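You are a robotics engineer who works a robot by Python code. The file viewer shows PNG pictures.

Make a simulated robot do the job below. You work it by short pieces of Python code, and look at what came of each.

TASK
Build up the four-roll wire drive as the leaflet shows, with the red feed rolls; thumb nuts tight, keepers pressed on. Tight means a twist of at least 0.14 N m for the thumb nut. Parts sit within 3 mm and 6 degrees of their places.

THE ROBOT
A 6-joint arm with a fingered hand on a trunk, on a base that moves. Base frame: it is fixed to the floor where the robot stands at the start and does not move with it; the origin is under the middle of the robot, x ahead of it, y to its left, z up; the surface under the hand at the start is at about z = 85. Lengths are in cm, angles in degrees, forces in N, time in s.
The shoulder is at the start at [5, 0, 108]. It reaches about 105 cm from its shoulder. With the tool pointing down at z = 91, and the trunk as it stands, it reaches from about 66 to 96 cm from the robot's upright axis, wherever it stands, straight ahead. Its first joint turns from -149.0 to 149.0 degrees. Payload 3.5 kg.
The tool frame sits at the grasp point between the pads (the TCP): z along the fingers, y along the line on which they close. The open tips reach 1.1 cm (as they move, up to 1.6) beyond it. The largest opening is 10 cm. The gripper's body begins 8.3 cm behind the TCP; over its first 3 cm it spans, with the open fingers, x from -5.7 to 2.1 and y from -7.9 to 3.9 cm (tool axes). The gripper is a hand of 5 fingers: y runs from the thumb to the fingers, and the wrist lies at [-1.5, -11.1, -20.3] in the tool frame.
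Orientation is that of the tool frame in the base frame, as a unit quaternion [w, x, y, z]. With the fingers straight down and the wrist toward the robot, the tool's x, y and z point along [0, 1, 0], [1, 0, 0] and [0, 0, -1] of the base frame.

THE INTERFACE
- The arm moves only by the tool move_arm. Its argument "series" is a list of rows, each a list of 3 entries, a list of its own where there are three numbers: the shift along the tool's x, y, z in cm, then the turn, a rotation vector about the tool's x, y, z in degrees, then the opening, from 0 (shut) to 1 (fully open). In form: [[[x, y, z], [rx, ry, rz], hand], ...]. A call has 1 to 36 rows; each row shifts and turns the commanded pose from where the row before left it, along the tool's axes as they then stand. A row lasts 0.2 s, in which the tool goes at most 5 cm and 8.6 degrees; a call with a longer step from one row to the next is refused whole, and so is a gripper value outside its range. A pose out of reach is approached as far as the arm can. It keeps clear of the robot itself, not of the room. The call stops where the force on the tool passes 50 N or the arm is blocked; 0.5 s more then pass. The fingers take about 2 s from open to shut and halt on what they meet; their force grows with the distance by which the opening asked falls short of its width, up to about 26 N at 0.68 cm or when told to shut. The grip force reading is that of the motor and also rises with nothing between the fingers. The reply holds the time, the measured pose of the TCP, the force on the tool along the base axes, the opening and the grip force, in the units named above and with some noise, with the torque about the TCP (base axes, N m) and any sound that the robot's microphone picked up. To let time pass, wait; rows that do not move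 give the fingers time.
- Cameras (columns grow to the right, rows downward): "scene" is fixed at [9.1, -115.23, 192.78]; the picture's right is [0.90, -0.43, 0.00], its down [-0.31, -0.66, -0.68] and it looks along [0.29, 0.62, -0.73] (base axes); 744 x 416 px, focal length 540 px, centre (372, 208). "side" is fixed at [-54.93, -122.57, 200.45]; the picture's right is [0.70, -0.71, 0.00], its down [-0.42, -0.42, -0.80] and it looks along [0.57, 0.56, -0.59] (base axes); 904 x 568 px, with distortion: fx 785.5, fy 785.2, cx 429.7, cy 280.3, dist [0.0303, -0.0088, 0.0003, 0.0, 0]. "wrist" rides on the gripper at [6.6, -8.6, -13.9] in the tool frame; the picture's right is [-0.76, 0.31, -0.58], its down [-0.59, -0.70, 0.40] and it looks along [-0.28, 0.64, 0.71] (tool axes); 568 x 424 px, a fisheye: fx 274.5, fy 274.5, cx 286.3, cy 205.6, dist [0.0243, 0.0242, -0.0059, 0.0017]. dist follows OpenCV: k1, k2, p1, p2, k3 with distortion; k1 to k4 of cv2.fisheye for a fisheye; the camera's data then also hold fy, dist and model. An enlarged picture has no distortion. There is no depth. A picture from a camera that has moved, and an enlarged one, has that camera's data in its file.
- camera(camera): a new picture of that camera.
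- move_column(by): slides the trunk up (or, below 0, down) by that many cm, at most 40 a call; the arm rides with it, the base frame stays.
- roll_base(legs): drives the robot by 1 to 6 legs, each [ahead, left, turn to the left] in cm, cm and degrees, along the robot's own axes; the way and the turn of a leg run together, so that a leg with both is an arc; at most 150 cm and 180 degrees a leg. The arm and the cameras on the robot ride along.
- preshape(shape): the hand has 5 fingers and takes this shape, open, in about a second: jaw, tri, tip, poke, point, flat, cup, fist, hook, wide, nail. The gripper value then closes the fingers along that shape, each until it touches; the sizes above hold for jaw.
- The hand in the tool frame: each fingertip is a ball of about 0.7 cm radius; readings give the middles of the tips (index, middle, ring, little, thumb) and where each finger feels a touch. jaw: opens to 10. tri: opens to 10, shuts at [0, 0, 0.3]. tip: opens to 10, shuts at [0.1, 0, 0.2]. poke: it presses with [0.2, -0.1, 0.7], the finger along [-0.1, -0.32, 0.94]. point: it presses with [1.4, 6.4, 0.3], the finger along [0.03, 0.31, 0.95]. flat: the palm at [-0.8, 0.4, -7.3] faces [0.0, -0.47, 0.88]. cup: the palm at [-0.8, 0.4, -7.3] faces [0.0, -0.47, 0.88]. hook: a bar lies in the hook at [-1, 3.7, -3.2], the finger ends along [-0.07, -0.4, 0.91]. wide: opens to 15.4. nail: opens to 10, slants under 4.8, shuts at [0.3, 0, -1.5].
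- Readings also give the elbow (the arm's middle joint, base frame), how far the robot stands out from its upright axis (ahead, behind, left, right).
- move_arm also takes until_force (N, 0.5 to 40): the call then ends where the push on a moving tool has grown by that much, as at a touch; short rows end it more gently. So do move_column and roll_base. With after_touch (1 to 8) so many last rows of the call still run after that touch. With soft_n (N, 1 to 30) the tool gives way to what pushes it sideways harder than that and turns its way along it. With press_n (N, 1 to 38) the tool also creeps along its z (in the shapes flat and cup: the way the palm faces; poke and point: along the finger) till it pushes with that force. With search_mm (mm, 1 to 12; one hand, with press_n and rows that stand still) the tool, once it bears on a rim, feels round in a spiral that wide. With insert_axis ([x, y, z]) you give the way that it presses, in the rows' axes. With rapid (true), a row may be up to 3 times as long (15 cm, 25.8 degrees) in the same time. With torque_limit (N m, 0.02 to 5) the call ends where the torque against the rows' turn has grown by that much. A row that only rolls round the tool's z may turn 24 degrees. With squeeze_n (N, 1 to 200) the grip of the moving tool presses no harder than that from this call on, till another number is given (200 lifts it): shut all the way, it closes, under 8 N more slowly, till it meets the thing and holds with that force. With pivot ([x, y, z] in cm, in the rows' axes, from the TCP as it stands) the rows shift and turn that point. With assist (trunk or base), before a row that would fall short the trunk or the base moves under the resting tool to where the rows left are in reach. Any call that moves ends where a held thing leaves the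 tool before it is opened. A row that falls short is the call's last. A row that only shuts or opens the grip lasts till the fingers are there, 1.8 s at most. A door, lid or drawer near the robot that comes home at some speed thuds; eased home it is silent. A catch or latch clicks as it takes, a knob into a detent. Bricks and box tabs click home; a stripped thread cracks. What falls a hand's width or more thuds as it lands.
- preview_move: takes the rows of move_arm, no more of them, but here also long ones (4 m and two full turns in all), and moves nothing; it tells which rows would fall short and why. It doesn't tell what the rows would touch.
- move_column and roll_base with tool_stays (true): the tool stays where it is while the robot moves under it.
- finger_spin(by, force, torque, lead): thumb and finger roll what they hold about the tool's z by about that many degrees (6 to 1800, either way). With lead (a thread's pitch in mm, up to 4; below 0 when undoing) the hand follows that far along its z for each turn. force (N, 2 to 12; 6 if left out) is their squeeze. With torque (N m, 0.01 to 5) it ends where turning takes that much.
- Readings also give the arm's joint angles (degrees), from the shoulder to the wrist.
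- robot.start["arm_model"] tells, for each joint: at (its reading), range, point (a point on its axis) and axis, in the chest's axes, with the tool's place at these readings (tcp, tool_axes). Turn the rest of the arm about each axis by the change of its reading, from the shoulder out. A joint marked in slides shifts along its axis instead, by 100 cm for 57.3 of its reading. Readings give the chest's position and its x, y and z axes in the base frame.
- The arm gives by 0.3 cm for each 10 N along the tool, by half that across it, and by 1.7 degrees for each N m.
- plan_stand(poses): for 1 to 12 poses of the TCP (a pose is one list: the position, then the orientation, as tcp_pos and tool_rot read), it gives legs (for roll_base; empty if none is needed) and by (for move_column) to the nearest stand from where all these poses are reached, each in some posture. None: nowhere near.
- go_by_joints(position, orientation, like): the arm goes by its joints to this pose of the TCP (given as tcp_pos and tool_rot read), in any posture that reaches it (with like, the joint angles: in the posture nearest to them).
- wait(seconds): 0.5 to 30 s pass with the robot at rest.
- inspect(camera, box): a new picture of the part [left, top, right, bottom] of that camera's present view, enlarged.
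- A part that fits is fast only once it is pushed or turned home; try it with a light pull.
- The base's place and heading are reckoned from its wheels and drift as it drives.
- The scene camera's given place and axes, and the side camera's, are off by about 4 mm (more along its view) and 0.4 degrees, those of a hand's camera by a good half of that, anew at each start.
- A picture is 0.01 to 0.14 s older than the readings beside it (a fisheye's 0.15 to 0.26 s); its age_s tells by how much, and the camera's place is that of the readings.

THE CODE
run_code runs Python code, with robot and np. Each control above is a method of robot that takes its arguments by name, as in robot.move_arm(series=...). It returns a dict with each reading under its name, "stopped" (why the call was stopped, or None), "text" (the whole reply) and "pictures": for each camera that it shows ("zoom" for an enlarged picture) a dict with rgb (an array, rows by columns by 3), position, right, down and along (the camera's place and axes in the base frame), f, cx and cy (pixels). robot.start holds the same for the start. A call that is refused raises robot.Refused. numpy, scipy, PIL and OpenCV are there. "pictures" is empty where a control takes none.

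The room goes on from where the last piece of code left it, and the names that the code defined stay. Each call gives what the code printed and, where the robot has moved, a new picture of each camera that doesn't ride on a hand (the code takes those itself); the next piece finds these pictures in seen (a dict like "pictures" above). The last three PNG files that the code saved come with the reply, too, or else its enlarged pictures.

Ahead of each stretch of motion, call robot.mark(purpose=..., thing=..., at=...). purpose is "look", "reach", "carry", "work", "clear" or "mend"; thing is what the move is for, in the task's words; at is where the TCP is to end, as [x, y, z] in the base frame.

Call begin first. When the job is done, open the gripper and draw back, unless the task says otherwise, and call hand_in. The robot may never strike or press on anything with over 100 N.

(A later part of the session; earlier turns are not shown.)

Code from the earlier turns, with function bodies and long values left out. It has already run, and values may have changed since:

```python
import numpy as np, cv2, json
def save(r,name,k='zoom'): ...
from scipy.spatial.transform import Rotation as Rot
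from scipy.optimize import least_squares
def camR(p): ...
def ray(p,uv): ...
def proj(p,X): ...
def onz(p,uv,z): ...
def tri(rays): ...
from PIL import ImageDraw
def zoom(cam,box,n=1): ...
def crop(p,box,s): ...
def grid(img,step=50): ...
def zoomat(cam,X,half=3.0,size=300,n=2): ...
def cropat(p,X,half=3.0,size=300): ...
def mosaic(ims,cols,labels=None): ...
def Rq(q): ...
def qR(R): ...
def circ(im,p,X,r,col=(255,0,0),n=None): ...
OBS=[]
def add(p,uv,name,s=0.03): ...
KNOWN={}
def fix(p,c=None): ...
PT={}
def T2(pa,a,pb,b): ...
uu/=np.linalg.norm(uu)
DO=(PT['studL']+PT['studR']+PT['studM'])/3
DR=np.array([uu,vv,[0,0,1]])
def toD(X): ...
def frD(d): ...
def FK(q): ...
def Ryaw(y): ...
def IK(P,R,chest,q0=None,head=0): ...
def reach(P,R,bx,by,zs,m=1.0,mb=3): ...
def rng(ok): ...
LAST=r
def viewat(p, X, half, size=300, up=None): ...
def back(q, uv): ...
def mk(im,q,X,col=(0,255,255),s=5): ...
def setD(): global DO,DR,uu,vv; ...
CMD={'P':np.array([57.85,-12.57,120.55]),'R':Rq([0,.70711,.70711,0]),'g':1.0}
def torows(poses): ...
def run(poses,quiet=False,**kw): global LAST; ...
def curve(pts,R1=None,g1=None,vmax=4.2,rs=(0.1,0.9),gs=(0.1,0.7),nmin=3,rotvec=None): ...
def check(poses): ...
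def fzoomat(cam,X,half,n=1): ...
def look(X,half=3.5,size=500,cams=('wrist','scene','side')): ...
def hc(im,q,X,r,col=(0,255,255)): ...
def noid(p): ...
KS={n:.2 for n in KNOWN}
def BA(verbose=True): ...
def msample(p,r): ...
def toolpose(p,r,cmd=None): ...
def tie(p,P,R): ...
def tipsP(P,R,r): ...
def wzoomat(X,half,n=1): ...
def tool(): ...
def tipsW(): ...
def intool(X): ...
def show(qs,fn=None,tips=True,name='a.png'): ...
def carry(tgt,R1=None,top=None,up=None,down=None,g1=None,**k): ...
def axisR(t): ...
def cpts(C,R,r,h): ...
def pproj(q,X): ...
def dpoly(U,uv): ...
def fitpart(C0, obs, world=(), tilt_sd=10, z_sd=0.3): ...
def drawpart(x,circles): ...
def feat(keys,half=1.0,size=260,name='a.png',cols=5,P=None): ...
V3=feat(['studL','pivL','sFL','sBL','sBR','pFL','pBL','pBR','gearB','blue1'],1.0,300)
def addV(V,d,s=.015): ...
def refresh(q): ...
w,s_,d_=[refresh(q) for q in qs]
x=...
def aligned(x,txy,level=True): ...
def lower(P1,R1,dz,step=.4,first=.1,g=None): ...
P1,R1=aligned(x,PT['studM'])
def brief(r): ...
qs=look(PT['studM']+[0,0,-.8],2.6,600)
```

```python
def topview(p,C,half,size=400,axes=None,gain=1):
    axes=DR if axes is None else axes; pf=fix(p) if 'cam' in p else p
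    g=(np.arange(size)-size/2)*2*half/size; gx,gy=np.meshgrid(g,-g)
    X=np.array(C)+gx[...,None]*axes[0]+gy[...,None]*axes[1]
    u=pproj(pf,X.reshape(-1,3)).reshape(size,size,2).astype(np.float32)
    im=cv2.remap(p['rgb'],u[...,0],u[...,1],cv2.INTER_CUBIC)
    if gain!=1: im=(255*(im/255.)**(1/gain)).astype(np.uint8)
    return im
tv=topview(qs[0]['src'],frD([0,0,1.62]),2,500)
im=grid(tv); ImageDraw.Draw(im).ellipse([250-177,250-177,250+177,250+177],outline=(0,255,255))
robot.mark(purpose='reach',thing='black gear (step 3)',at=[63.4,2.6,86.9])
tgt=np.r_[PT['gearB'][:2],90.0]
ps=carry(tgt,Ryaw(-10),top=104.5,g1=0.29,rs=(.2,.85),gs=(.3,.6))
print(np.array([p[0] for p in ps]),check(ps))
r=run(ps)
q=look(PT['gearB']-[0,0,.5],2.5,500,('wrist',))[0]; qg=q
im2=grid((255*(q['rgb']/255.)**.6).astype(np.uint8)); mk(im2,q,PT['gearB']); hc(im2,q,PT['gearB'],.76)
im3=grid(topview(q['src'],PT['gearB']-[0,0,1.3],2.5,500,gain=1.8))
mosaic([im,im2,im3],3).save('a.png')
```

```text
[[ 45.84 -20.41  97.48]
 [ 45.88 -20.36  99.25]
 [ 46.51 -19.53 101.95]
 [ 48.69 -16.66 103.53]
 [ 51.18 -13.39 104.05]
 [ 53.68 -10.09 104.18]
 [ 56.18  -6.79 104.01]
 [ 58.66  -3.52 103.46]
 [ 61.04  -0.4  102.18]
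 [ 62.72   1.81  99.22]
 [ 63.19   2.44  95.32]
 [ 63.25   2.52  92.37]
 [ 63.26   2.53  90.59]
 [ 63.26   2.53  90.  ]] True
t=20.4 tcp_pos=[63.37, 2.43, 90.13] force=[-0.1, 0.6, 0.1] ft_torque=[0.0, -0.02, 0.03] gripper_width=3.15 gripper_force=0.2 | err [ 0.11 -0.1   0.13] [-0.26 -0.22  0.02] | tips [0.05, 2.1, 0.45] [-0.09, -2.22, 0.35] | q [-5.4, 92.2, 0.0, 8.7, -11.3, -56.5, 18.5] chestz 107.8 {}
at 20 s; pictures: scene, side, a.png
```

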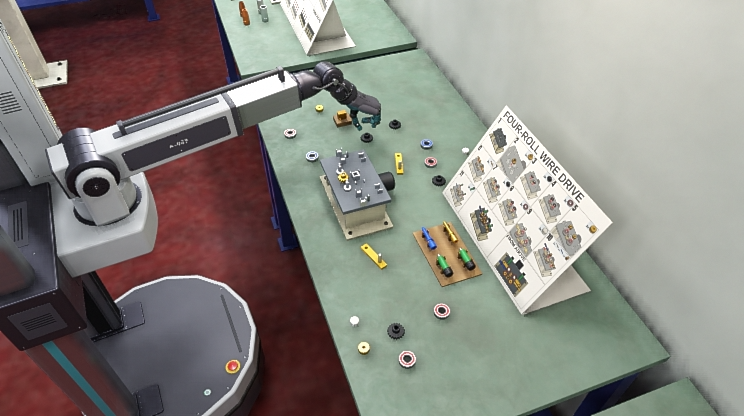

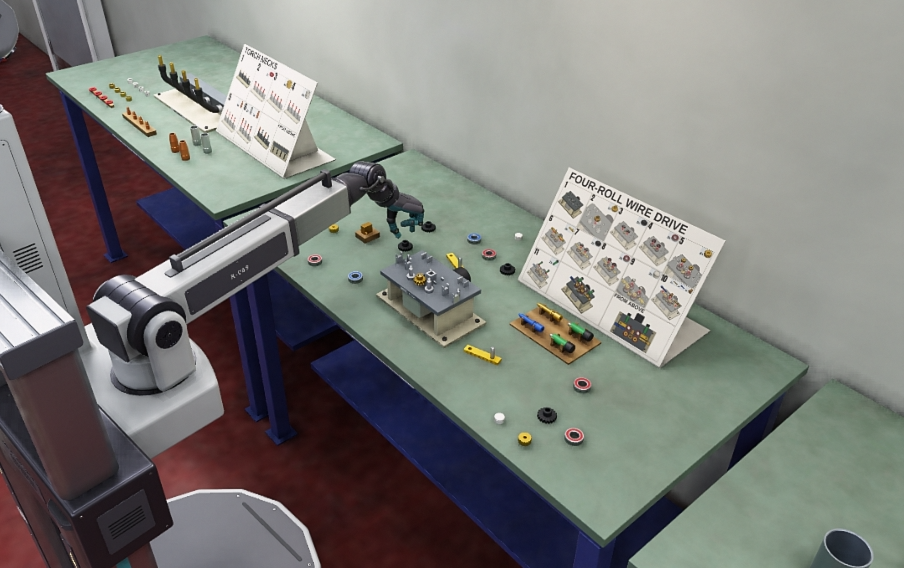

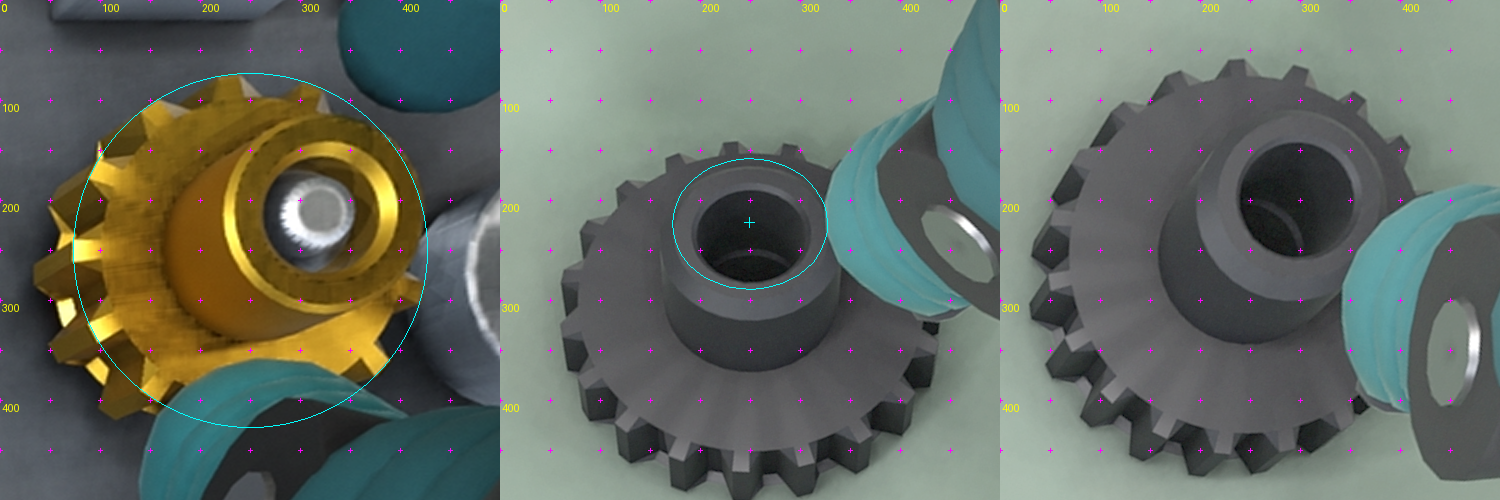

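```python
def picktarget(q,uv,key,zt,off=(0.03,0.05),wv=.6):
    X=onz(q,uv,PT[key][2]); P,R=tool(); print('seen-PT',X-PT[key],'tool-CMD',P-CMD['P'])
    X=wv*X+(1-wv)*PT[key]
    return np.r_[X[:2],zt]-CMD['R']@[off[0],off[1],0]+(CMD['P']-P)
def pick(tgt,g,sq,R1=None):
    ps=curve([np.r_[tgt[:2],(tgt[2]+CMD['P'][2]*2)/3],np.r_[tgt[:2],(tgt[2]*2+CMD['P'][2])/3],tgt],R1,g1=g,vmax=1.1,gs=(0,.5))
    ps.append((ps[-1][0],ps[-1][1],g)); ps.append((ps[-1][0],ps[-1][1],0.0))
    return run(ps,squeeze_n=sq)
tgt=picktarget(qg,(251,232),'gearB',86.87); print(tgt)
r=pick(tgt,.26,7)
qs=look(PT['gearB']-[0,0,.7],2.6,600)
GEAR=[(.76,2.0),(.9,1.75),(1.97,.7),(1.97,0)]
def gam(qs,g=.6):
    out=[]
    for q in qs: q=dict(q); q['rgb']=(255*(q['rgb']/255.)**g).astype(np.uint8); out.append(q)
    return out
show(gam(qs),drawpart(np.r_[PT['gearB']-[0,0,2],np.zeros(5)],GEAR),False)
```

```text
seen-PT [-0.08  0.07  0.  ] tool-CMD [ 0.03 -0.05  0.09]
[63.12  2.6  86.78]
t=22.8 tcp_pos=[63.23, 2.51, 86.93] force=[0.1, 1.4, -0.1] ft_torque=[-0.03, 0.03, 0.0] gripper_width=1.29 gripper_force=7.1 | err [ 0.11 -0.09  0.15] [-0.26 -0.22  0.02] | tips [0.09, 1.47, 0.27] [0.01, -1.62, 0.33] | q [-5.5, 89.3, 0.0, 8.6, -11.7, -53.7, 19.3] chestz 107.8 {'mean force': [-0.18, 0.04, 0.09], 'touch': [[0.03, 1.22, 0.43], None, None, None, [0.09, -1.68, 1.11]]}
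at 23 s; pictures: scene, side, a.png
```

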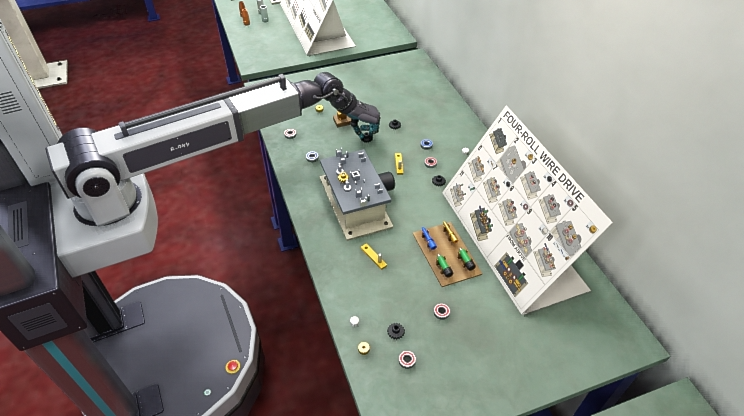

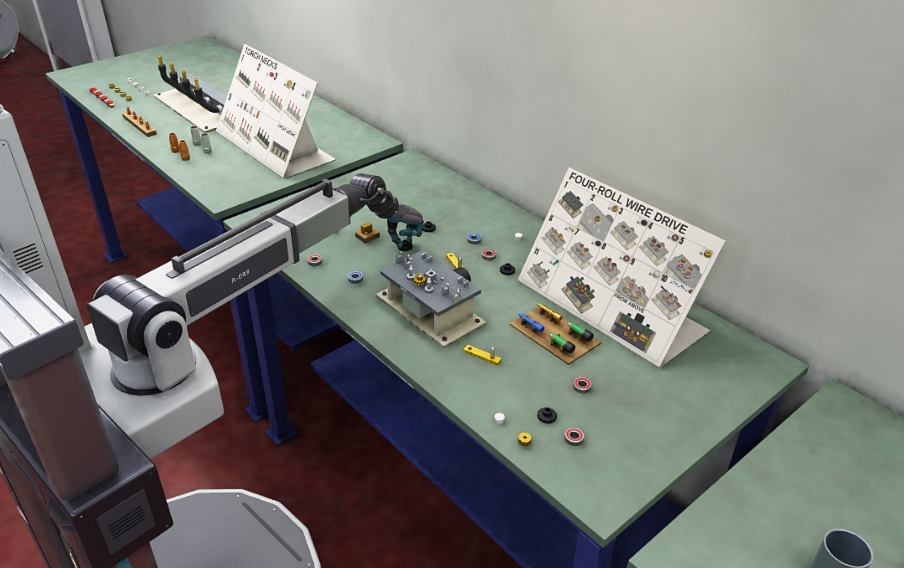

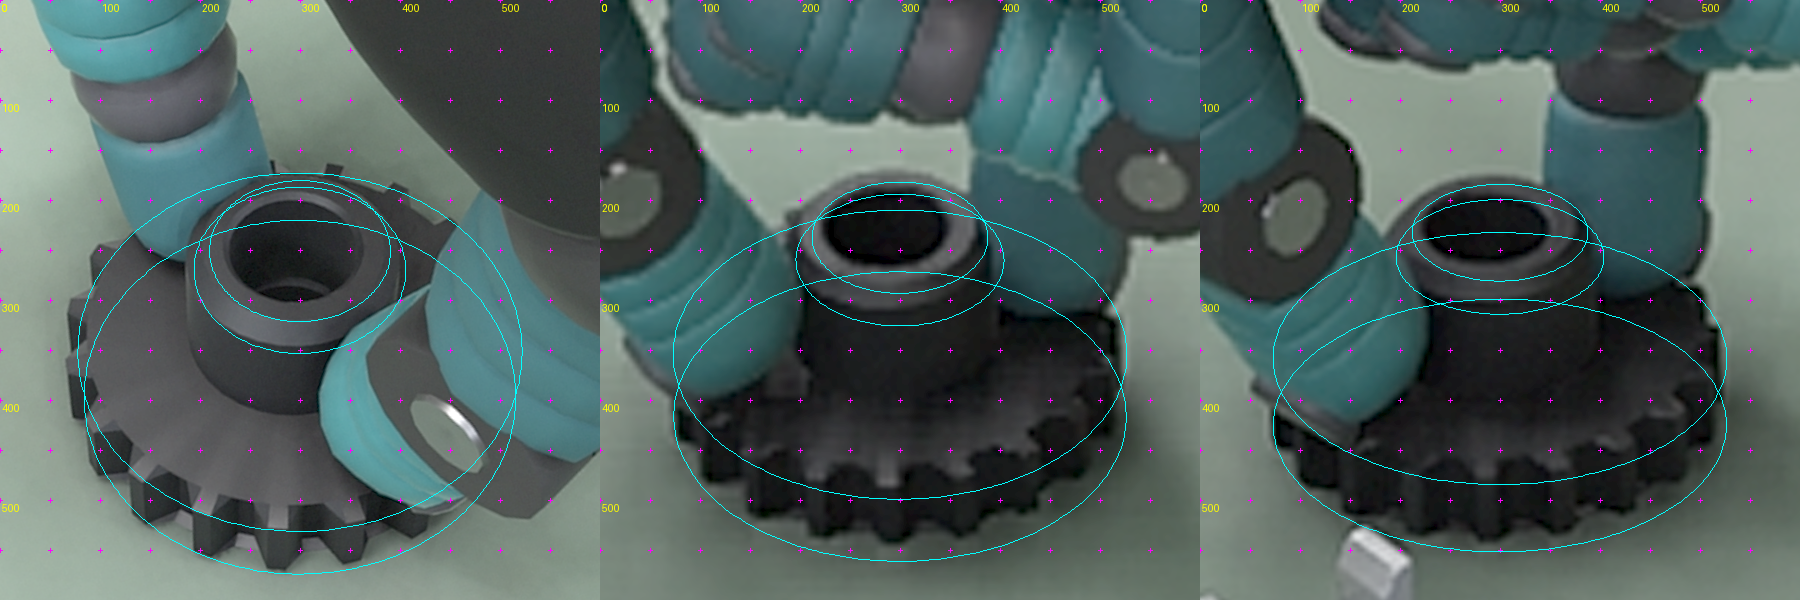

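```python
robot.mark(purpose='carry',thing='black gear onto the left stud',at=[46.3,-17.2,96.7])
P=CMD['P'];R=CMD['R']
r=run([(P+[0,0,z],R,0) for z in (.15,.45,.9,1.5)])
qs=look(PT['gearB']+[0,0,.8],2.6,600)
show(gam(qs),drawpart(np.r_[PT['gearB']-[0,0,.5],np.zeros(5)],GEAR),False)
```

```text
t=24.0 tcp_pos=[63.18, 2.63, 88.37] force=[0.2, 0.2, 0.5] ft_torque=[0.0, 0.01, -0.01] gripper_width=1.29 gripper_force=6.9 | err [0.06 0.03 0.09] [-0.26 -0.22  0.02] | tips [0.09, 1.47, 0.27] [0.09, -1.63, 0.24] | q [-5.6, 90.6, 0.0, 8.6, -11.6, -54.9, 19.1] chestz 107.8 {'touch': [[0.11, 1.09, 0.4], None, None, None, [0.19, -1.69, 1.14]]}
at 24 s; pictures: scene, side, a.png
```

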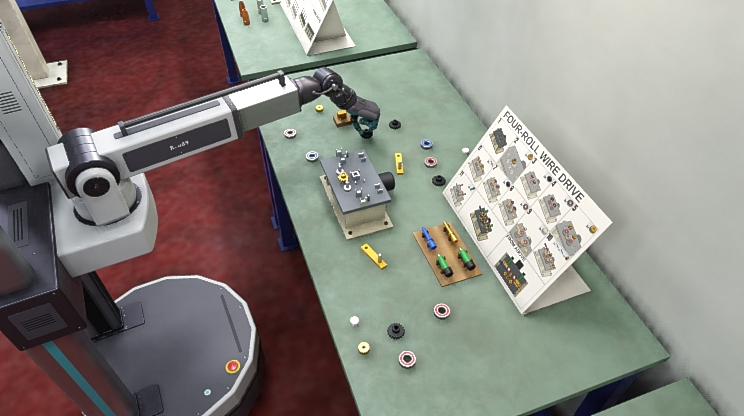

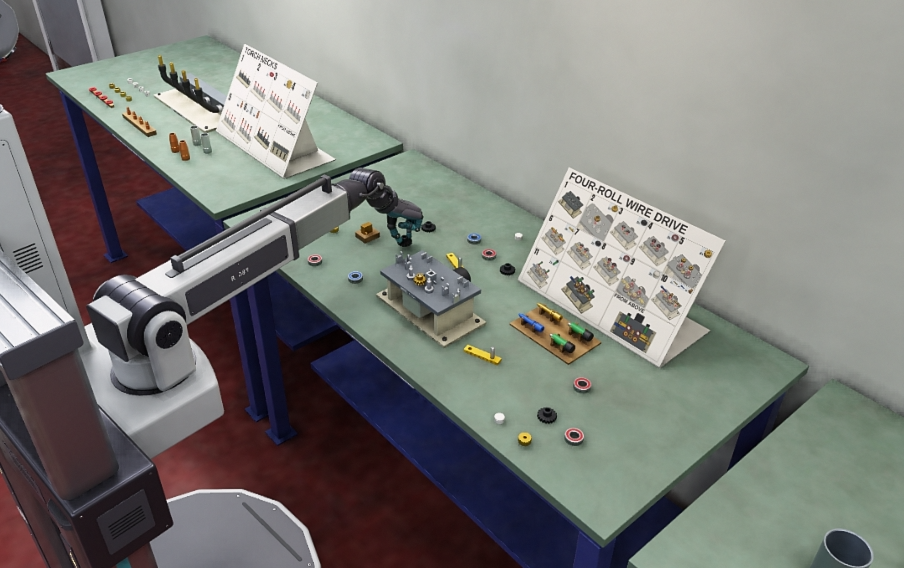

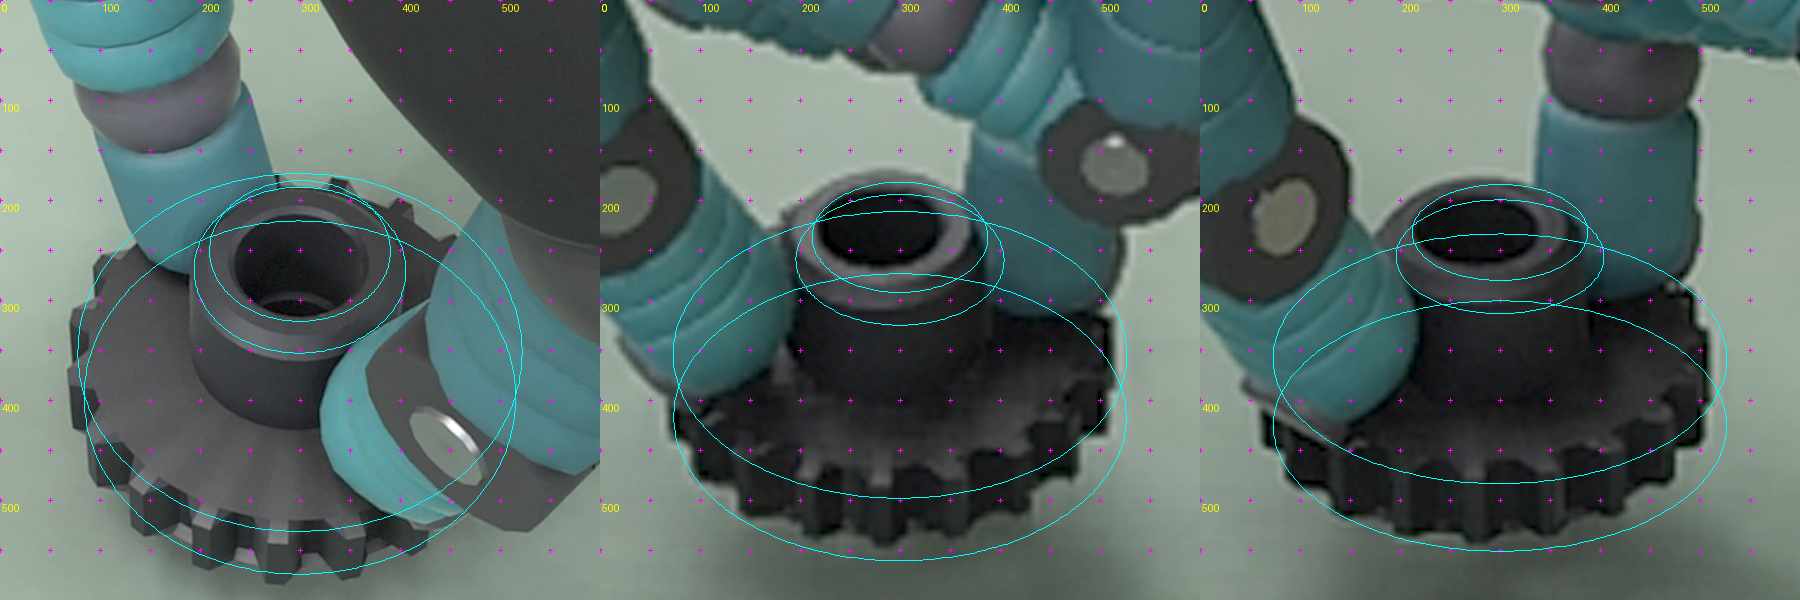

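```python
def fitmodel(q,C,items):
    # items: name,(r0,h0),pts ; level part, first item's h fixed
    def res(x):
        out=[]
        for i,(n,(r0,h0),pts) in enumerate(items):
            r,h=x[2+2*i:4+2*i]; out+=list(dpoly(pproj(q,cpts(np.r_[x[:2],C[2]],np.eye(3),r,h)),pts)); out+=[(r-r0)*3,(h-h0)*(1000 if i==0 else 3)]
        return out
    s=least_squares(res,np.r_[C[:2],np.ravel([it[1] for it in items])])
    print(s.x[:2]-C[:2],{it[0]:s.x[2+2*i:4+2*i] for i,it in enumerate(items)},np.abs(s.fun).max())
fitmodel(qg,PT['gearB']-[0,0,2],[('top',(.73,2),[(180,230),(323,230),(252,292),(250,168)]),('bore',(.53,1.95),[(198,236),(305,236),(250,190),(250,282)]),('hub',(.9,1.8),[(250,320),(161,250),(190,300),(310,302)]),
 ('base',(.9,.8),[(250,373),(168,320),(200,359),(310,353)]),('tt',(1.97,.7),[(243,473),(184,466),(131,434),(92,384),(66,325),(67,268),(86,223),(122,183),(173,155),(232,142),(287,146),(363,447),(406,407),(430,352)]),('tb',(1.97,0),[(245,499),(184,493),(131,464),(92,420),(305,494)])])
qs=look(PT['gearB']+[0,0,.7],2.3,640)
show(gam(qs,.5),None,False)
```

```text
[-0.06  0.04] {'top': array([0.71, 2.  ]), 'bore': array([0.53, 1.88]), 'hub': array([0.9 , 1.78]), 'base': array([0.9 , 0.73]), 'tt': array([1.97, 0.66]), 'tb': array([ 1.96, -0.05])} 7.607231517262545
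at 24 s; pictures: a.png
```

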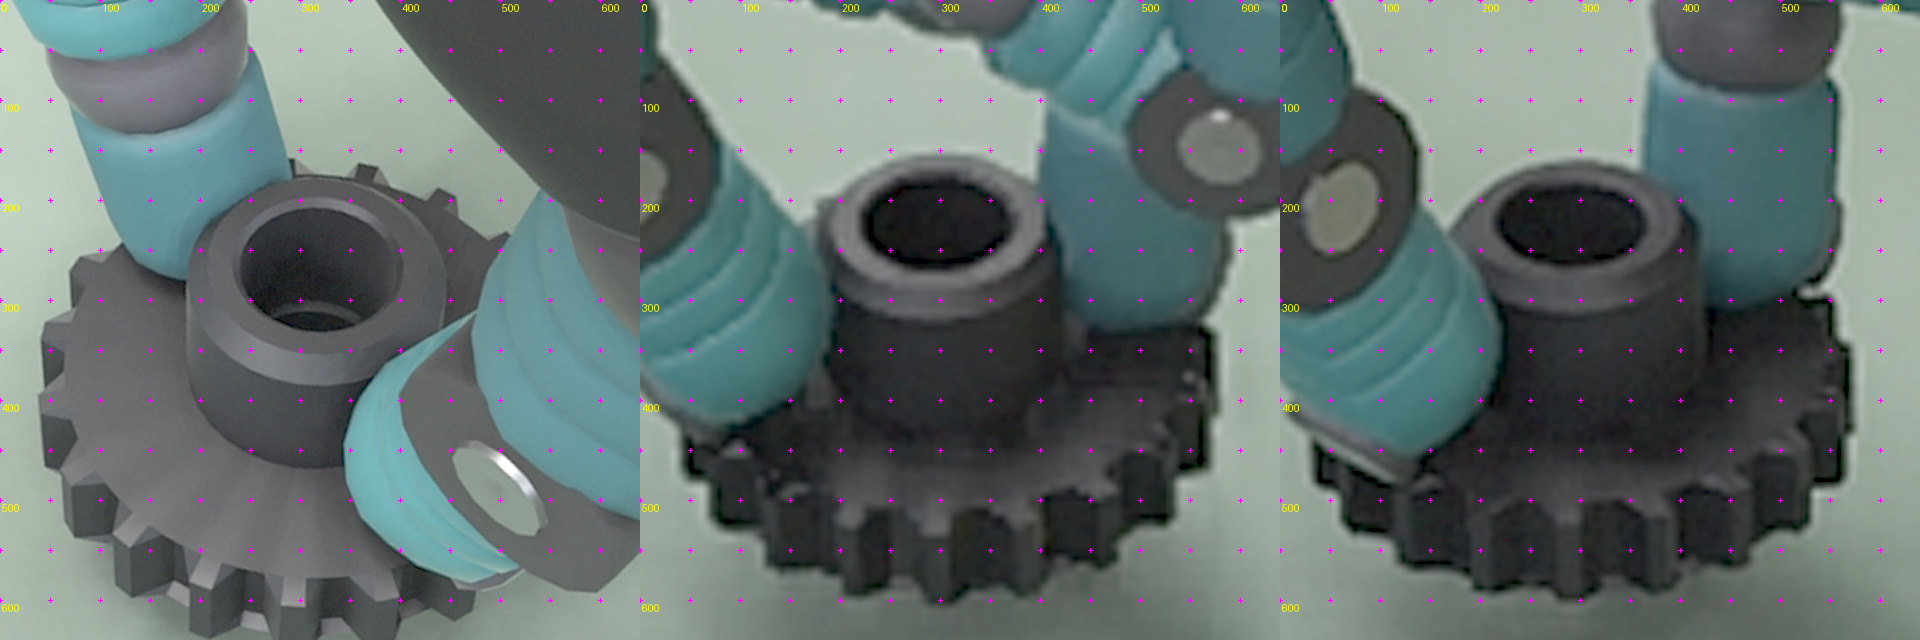

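```python
w,s_,d_=qs
x=fitpart(PT['gearB']-[0,0,.5],[(w,.71,2,[(213,262),(320,355),(320,177),(428,270)]),(w,.53,1.9,[(240,272),(322,208),(402,270)]),(w,.9,1.78,[(320,385),(187,290),(230,360)]),(w,.9,.73,[(320,467),(230,440)]),
 (w,1.97,.68,[(74,265),(44,325),(41,402),(69,481),(124,545),(203,588),(293,606),(367,164),(446,193)]),
 (s_,.57,2,[(221,222),(378,222),(300,173),(300,270)]),(s_,1.97,0,[(295,603),(212,596),(381,593),(462,565),(140,570),(85,523),(522,522),(565,468)]),(s_,1.97,.68,[(295,535),(212,528),(385,527)]),
 (d_,.57,2,[(213,222),(368,218),(290,178),(292,263)]),(d_,1.97,0,[(298,600),(208,594),(382,590),(460,566),(130,566),(520,528),(70,527),(560,482)])])
def teeth(q,x,h,pts):
    R=axisR(x[3:5]); C=x[:3]+R[:,2]*h-(x[5:8] if q['src']['cam']=='wrist' else 0); out=[]
    for uv in pts:
        o,d=ray(q,uv); X=o+d*((C-o)@R[:,2])/(d@R[:,2]); v=DR@(R.T@(X-C)); out.append(np.degrees(np.arctan2(v[1],v[0]))%360)
    return np.array(out)
a=teeth(w,x,.68,[(446,193),(367,164),(74,265),(44,325),(41,402),(69,481),(124,545),(203,588),(293,606)]); print(a,np.diff(a))
def held(x):
    P,R=tool(); return R.T@(x[:3]-P),R.T@axisR(x[3:5])
HB=held(x); print(HB[0],HB[1][:,2])
```

```text
bottom [63.29  2.74 86.52] D [-24.59  15.11  -7.37] tilt [ 0.66 -3.67] wrist shift [ 0.04  0.04 -0.06] sd [0.04 0.04 0.04 0.53 0.75] rms 1.1
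[ 16.51  35.68 112.11 129.22 148.99 169.44 188.3  206.88 225.21] [19.16 76.44 17.11 19.77 20.45 18.87 18.57 18.33]
[0.17 0.07 1.78] [-0.03 -0.06 -1.  ]
at 24 s; pictures: none, as the robot has not moved
```

```python
def Rz(a): return Rot.from_euler('z',a,degrees=True).as_matrix()
def goal(HB,C,dyaw=0):
    P,R=tool(); a=R@HB[1][:,2]; rv=np.cross(a,[0,0,1]); dR=Rot.from_rotvec(rv/max(np.linalg.norm(rv),1e-9)*np.arcsin(np.linalg.norm(rv))).as_matrix()
    R1=Rz(dyaw)@dR@CMD['R']; return np.array(C)-R1@HB[0],R1
def nowpart(HB):
    P,R=tool(); a=R@HB[1][:,2]; return np.r_[P+R@HB[0],np.degrees(-a[1]),np.degrees(a[0]),0,0,0]
CMD['P']=(CMD['P']+tool()[0])/2+[.03,0,.03]
P1,R1=goal(HB,PT['studL']+[0,0,.45],-7.5)
ps=carry(P1,R1,top=105,vmax=3.6); print(np.array([p[0] for p in ps]),check(ps))
r=run(ps)
qs=look(PT['studL']+[0,0,.3],3,600); x=nowpart(HB); print(toD(x[:3]),x[3:5])
GEAR=[(.71,2.0),(.9,1.78),(1.97,.68),(1.97,0)]
show(gam(qs),drawpart(x,GEAR),False)
```

```text
[[ 63.18   2.6   88.75]
 [ 63.18   2.6   90.04]
 [ 63.17   2.58  92.18]
 [ 63.09   2.48  95.18]
 [ 62.73   2.06  98.56]
 [ 61.66   0.8  101.53]
 [ 59.77  -1.41 103.3 ]
 [ 57.63  -3.94 104.16]
 [ 55.42  -6.54 104.59]
 [ 53.2   -9.15 104.73]
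 [ 50.98 -11.77 104.64]
 [ 48.77 -14.37 104.26]
 [ 46.95 -16.51 103.28]
 [ 46.31 -17.26 101.45]
 [ 46.27 -17.31 100.17]
 [ 46.27 -17.31  99.74]] True
t=27.6 tcp_pos=[46.26, -17.44, 99.82] force=[-0.2, -0.3, -0.6] ft_torque=[-0.01, 0.01, 0.01] gripper_width=1.38 gripper_force=6.6 | err [-0.01 -0.13  0.08] [-0.24 -0.05  0.01] | tips [0.09, 1.47, 0.27] [-0.06, -1.62, 0.37] | q [14.6, 104.7, 0.0, 1.5, -2.9, -71.2, 2.4] chestz 107.8 {'touch': [[0.11, 1.18, 0.38], None, None, None, [0.14, -1.67, 1.1]]}
[-3.12 -0.    4.14] [-0.    0.16]
at 28 s; pictures: scene, side, a.png
```

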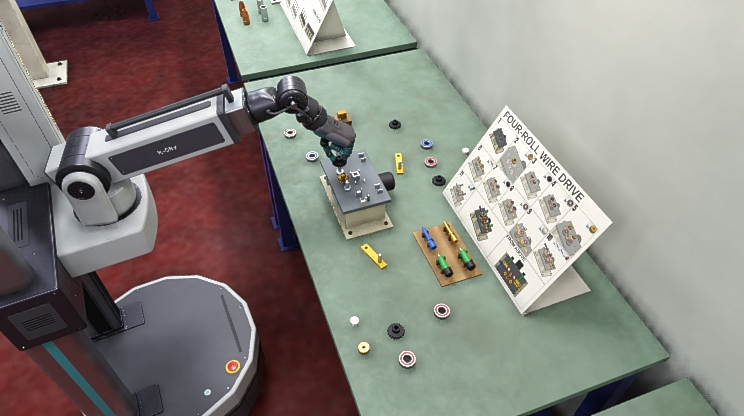

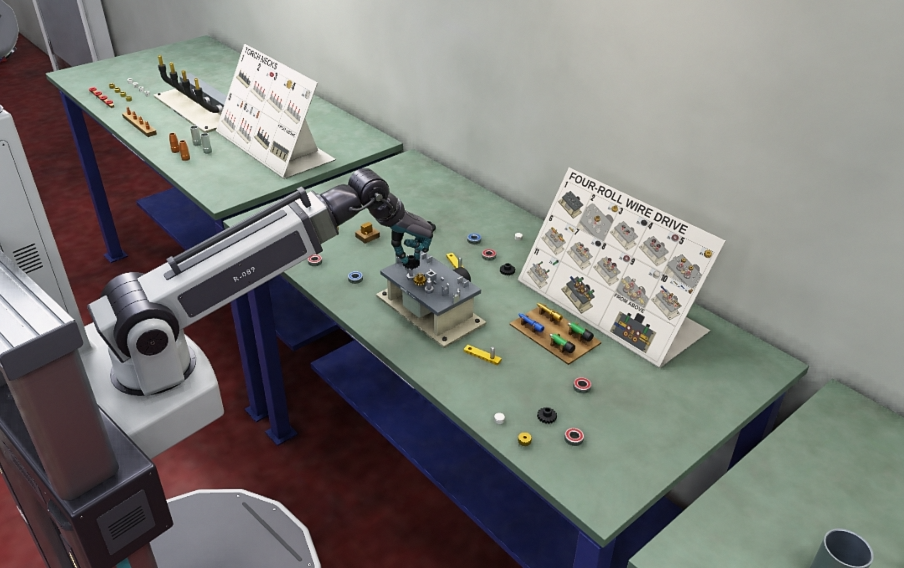

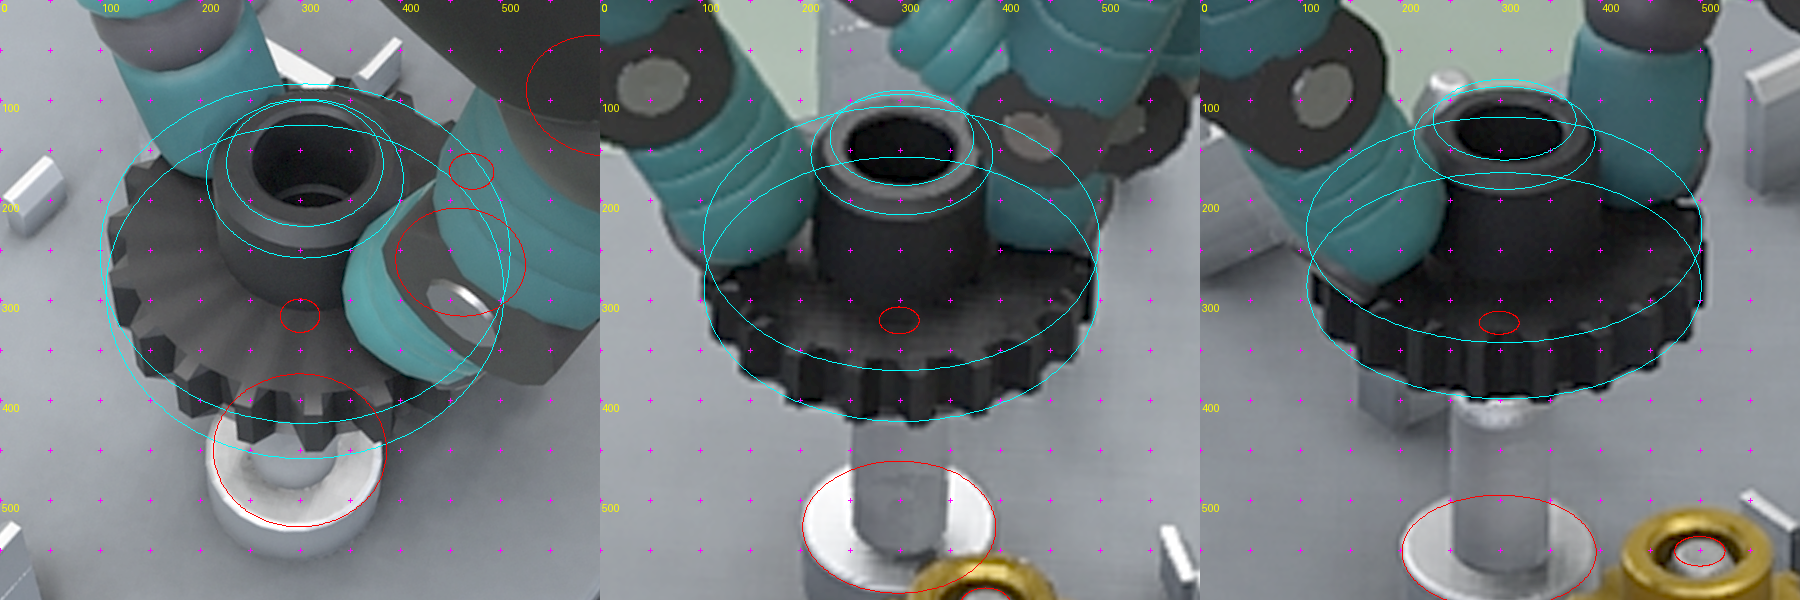

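```python
x[:3]+=.03*uu
P1,R1=aligned(x,PT['studL'],False)
r=run(lower(P1,R1,x[2]-(DO[2]+.85)+.1,.4),until_force=4)
def seatview(d,circles,half=3,dz=1,g=.6):
    qs=look(frD(d)+[0,0,dz],half,600); show(gam(qs,g),drawpart(np.r_[frD(d),np.zeros(5)],circles),False); return qs
qs=seatview([-3.2,0,.85],GEAR); print(toD(nowpart(HB)[:3]))
```

```text
t=30.6 tcp_pos=[46.13, -17.36, 96.82] force=[0.2, 0.0, -0.1] ft_torque=[0.02, 0.0, 0.01] gripper_width=2.05 gripper_force=6.7 | err [-0.16 -0.15  0.47] [-0.34 -0.12  0.01] | tips [0.09, 1.47, 0.27] [0.1, -1.42, 0.3] | q [14.5, 101.2, 0.0, 1.1, -3.1, -67.7, 2.8] chestz 107.8 {'stopped': "stopped in row 11: the force on the tool changed by as much as was asked; the commanded pose now lies on the row's line, as far along as the tool got", 'touch': [[0.17, 1.19, 0.54], None, None, None, [0.11, -0.99, 0.4]]}
[-3.18 -0.12  1.1 ]
at 31 s; pictures: scene, side, a.png
```

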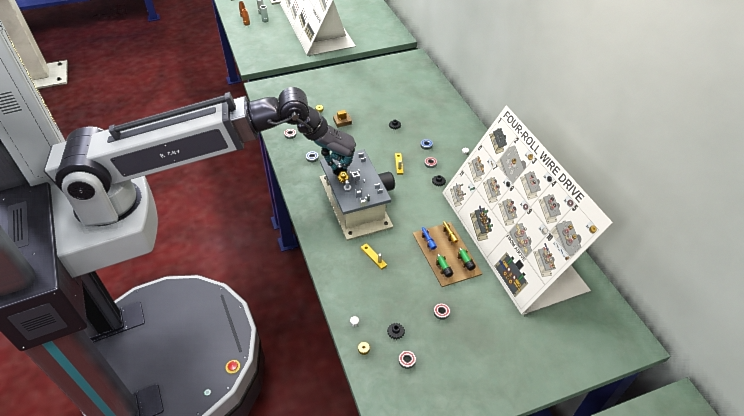

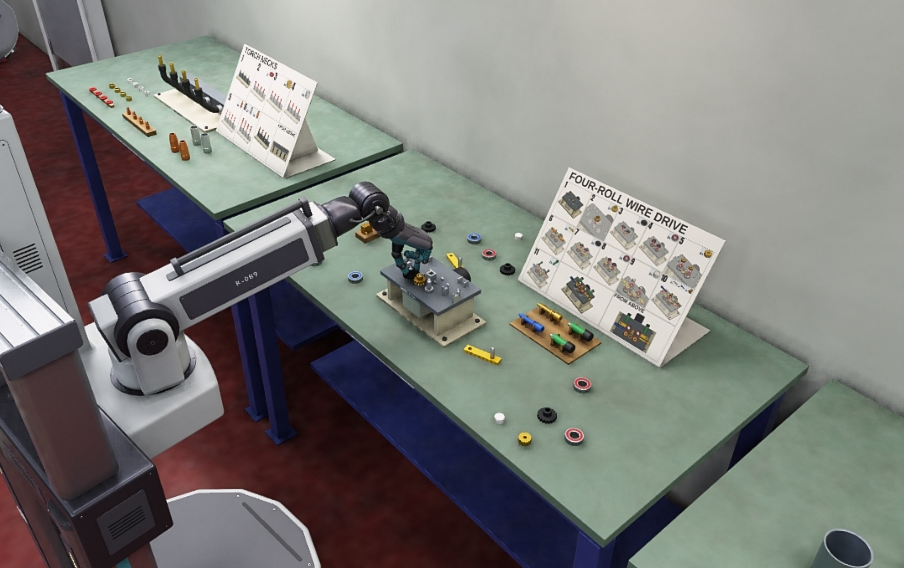

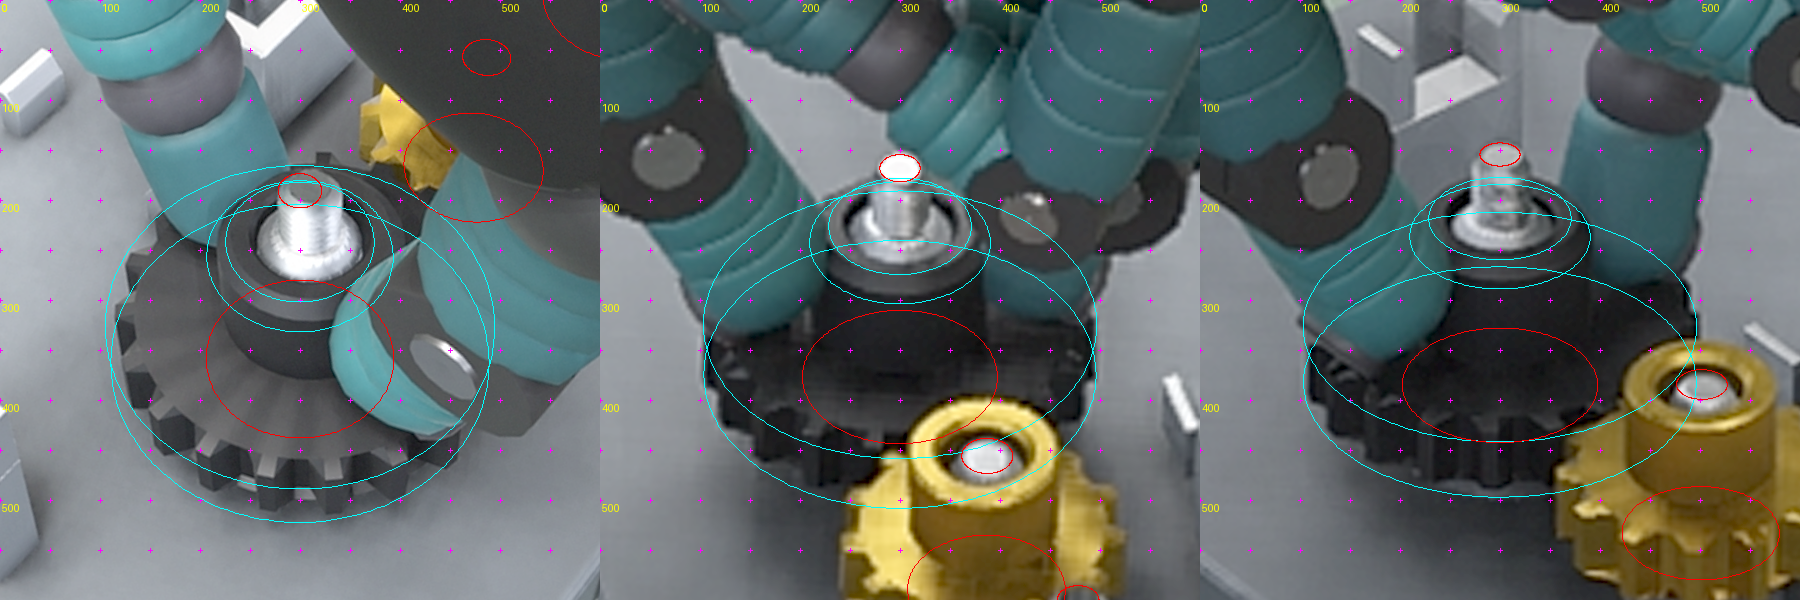

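```python
def release(g,thing):
    robot.mark(purpose='clear',thing=thing,at=[float(v) for v in CMD['P'].round(1)])
    return run([(CMD['P'],CMD['R'],g)])
def reach_to(key,thing,yaw,g,top,hover=3.1,zt=None,**k):
    tgt=np.r_[PT[key][:2],(PT[key][2] if zt is None else zt)+hover]
    kw=dict(rs=(.2,.85),gs=(.3,.6)); kw.update(k)
    ps=carry(tgt,Ryaw(yaw),top=top,g1=g,**kw); assert check(ps)
    robot.mark(purpose='reach',thing=thing,at=[float(v) for v in (tgt-[0,0,hover]).round(1)])
    return run(ps)
CMD['P']=tool()[0].copy()
release(.27,'black gear on the left stud')
reach_to('gearA','second black gear (step 3)',-5,.29,104.5)
def hoverview(key,r,half=2.5,g=.6,extra=()):
    q=look(PT[key]-[0,0,.5],half,500,('wrist',))[0]
    im=grid(gam([q],g)[0]['rgb']); mk(im,q,PT[key]); hc(im,q,PT[key],r)
    mosaic([im]+list(extra),3).save('a.png'); return q
def driveview(d,half,circles=None,size=500,g=.7,cams=('scene','side')):
    out=[]
    for q in gam(look(frD(d),half,size,cams),g):
        im=grid(q['rgb'])
        if circles:
            for c,r in circles: hc(im,q,frD(c),r)
        out.append(im)
    return out
qg=hoverview('gearA',.71,extra=driveview([0,0,1.5],5,[((-3.2,0,2.9),.71),((-3.2,0,1.6),1.97),((3.2,0,.9),.9),((0,0,1.6),1.42)]))
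```

```text
t=32.1 tcp_pos=[46.13, -17.37, 96.82] force=[-0.3, -0.4, 0.0] ft_torque=[-0.05, -0.01, -0.01] gripper_width=2.8 gripper_force=0.1 | err [-0.02 -0.07  0.04] [-0.15  0.02  0.1 ] | tips [0.03, 2.01, 0.38] [0.05, -2.1, 0.22] | q [14.5, 101.2, 0.0, 1.1, -3.1, -67.7, 2.8] chestz 107.8 {'mean force': [0.07, -0.12, -0.06]}
t=36.5 tcp_pos=[74.21, 4.71, 90.15] force=[0.3, -0.2, 0.2] ft_torque=[-0.02, -0.01, 0.02] gripper_width=2.71 gripper_force=0.1 | err [0.08 0.01 0.12] [ 0.09  0.24 -0.43] | tips [-0.04, 2.11, 0.4] [-0.03, -2.22, 0.32] | q [-5.6, 91.9, 0.0, 15.0, -7.9, -55.8, 13.2] chestz 107.8 {}
at 37 s; pictures: scene, side, a.png
```

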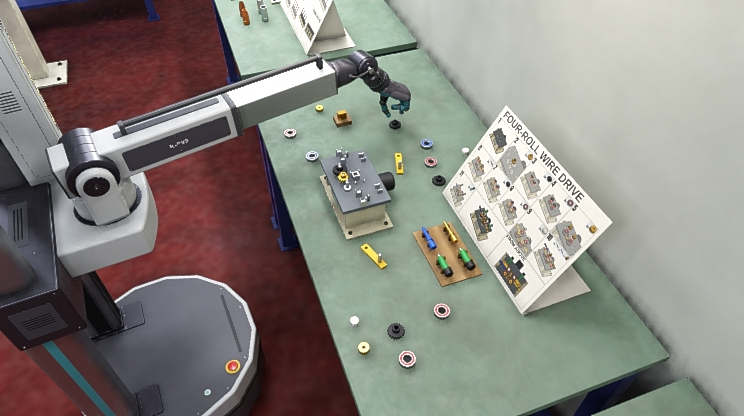

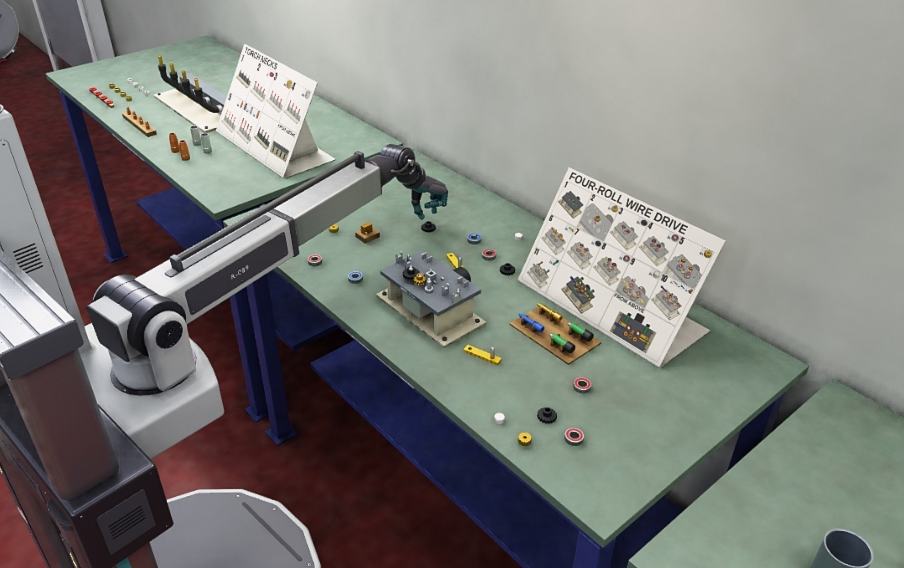

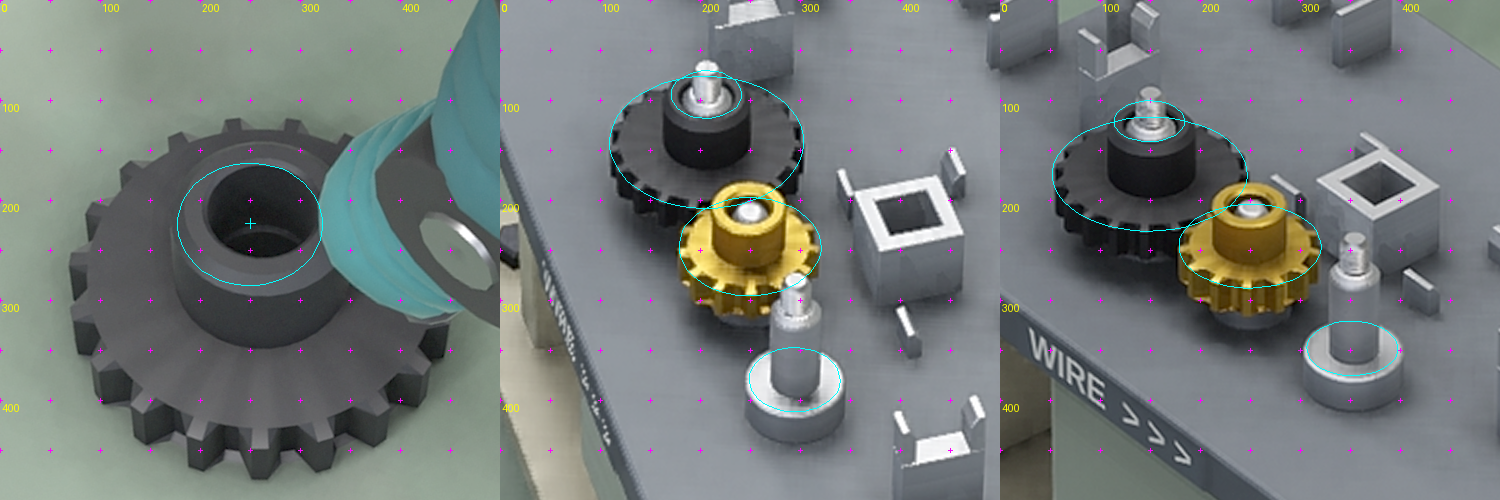

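```python
print(tool()[0],CMD['P'],LAST['tcp_pos'],LAST['chest position'],LAST['chest axes'])
qs=look(PT['gearA']+[0,0,1.3],3.3,600)
show(gam(qs),lambda im,q:(hc(im,q,PT['gearA'],.71)))
```

```text
[74.17  4.7  90.06] [74.13  4.7  90.03] [74.21, 4.71, 90.15] [-15.71, -2.93, 107.8] [[1.0, -0.0009, 0.0002], [0.0009, 1.0, -0.0008], [-0.0002, 0.0008, 1.0]]
at 37 s; pictures: a.png
```

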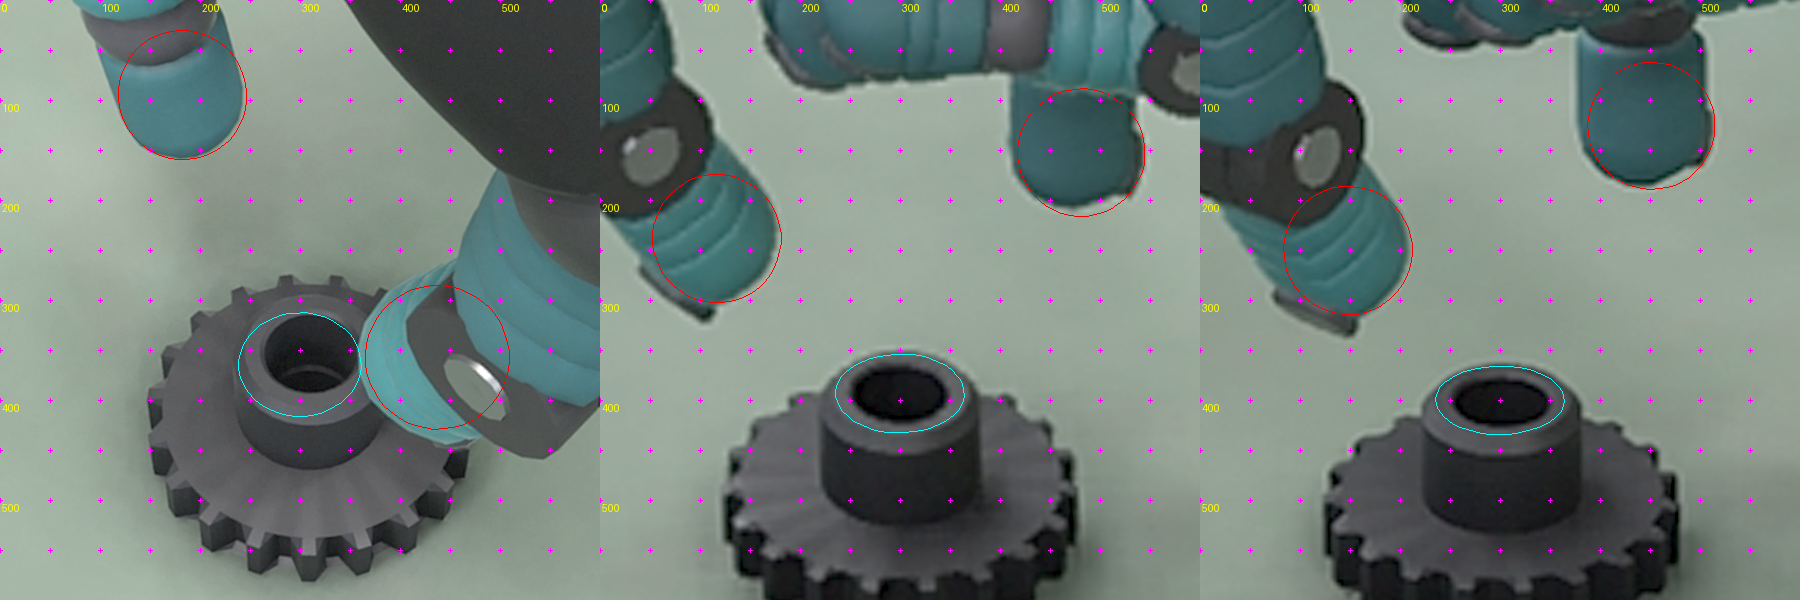

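```python
add(qg['src'],back(qg,(260,207)),'gearA',.02)
tgt=picktarget(qg,(260,207),'gearA',86.9,off=(0.08,0.05),wv=.85); print(tgt)
r=pick(tgt,.26,7)
def lift(thing,at,h=1.5):
    robot.mark(purpose='carry',thing=thing,at=[float(v) for v in np.round(at,1)])
    P=CMD['P'];R=CMD['R']; return run([(P+[0,0,z*h],R,0) for z in (.1,.3,.6,1)])
if r.get('touch') and r['touch'][0] and r['touch'][4]:
    r=lift('second black gear onto the right stud',frD([3.2,0,2.7]))
qs=look(PT['gearA']+[0,0,.7],2.3,640)
show(gam(qs,.5),None,False)
```

```text
seen-PT [ 0.07 -0.2   0.  ] tool-CMD [0.04 0.   0.02]
[74.09  4.45 86.88]
t=38.7 tcp_pos=[74.19, 4.55, 86.84] force=[0.2, 0.1, -0.6] ft_torque=[-0.01, 0.01, 0.03] gripper_width=2.16 gripper_force=5.9 | err [ 0.1   0.1  -0.04] [ 0.01  0.16 -0.27] | tips [0.01, 1.95, 0.41] [-0.02, -1.52, 0.29] | q [-5.4, 89.4, 0.0, 15.0, -8.0, -53.3, 13.4] chestz 107.8 {'mean force': [0.07, -0.23, 0.17]}
at 39 s; pictures: scene, side, a.png
```

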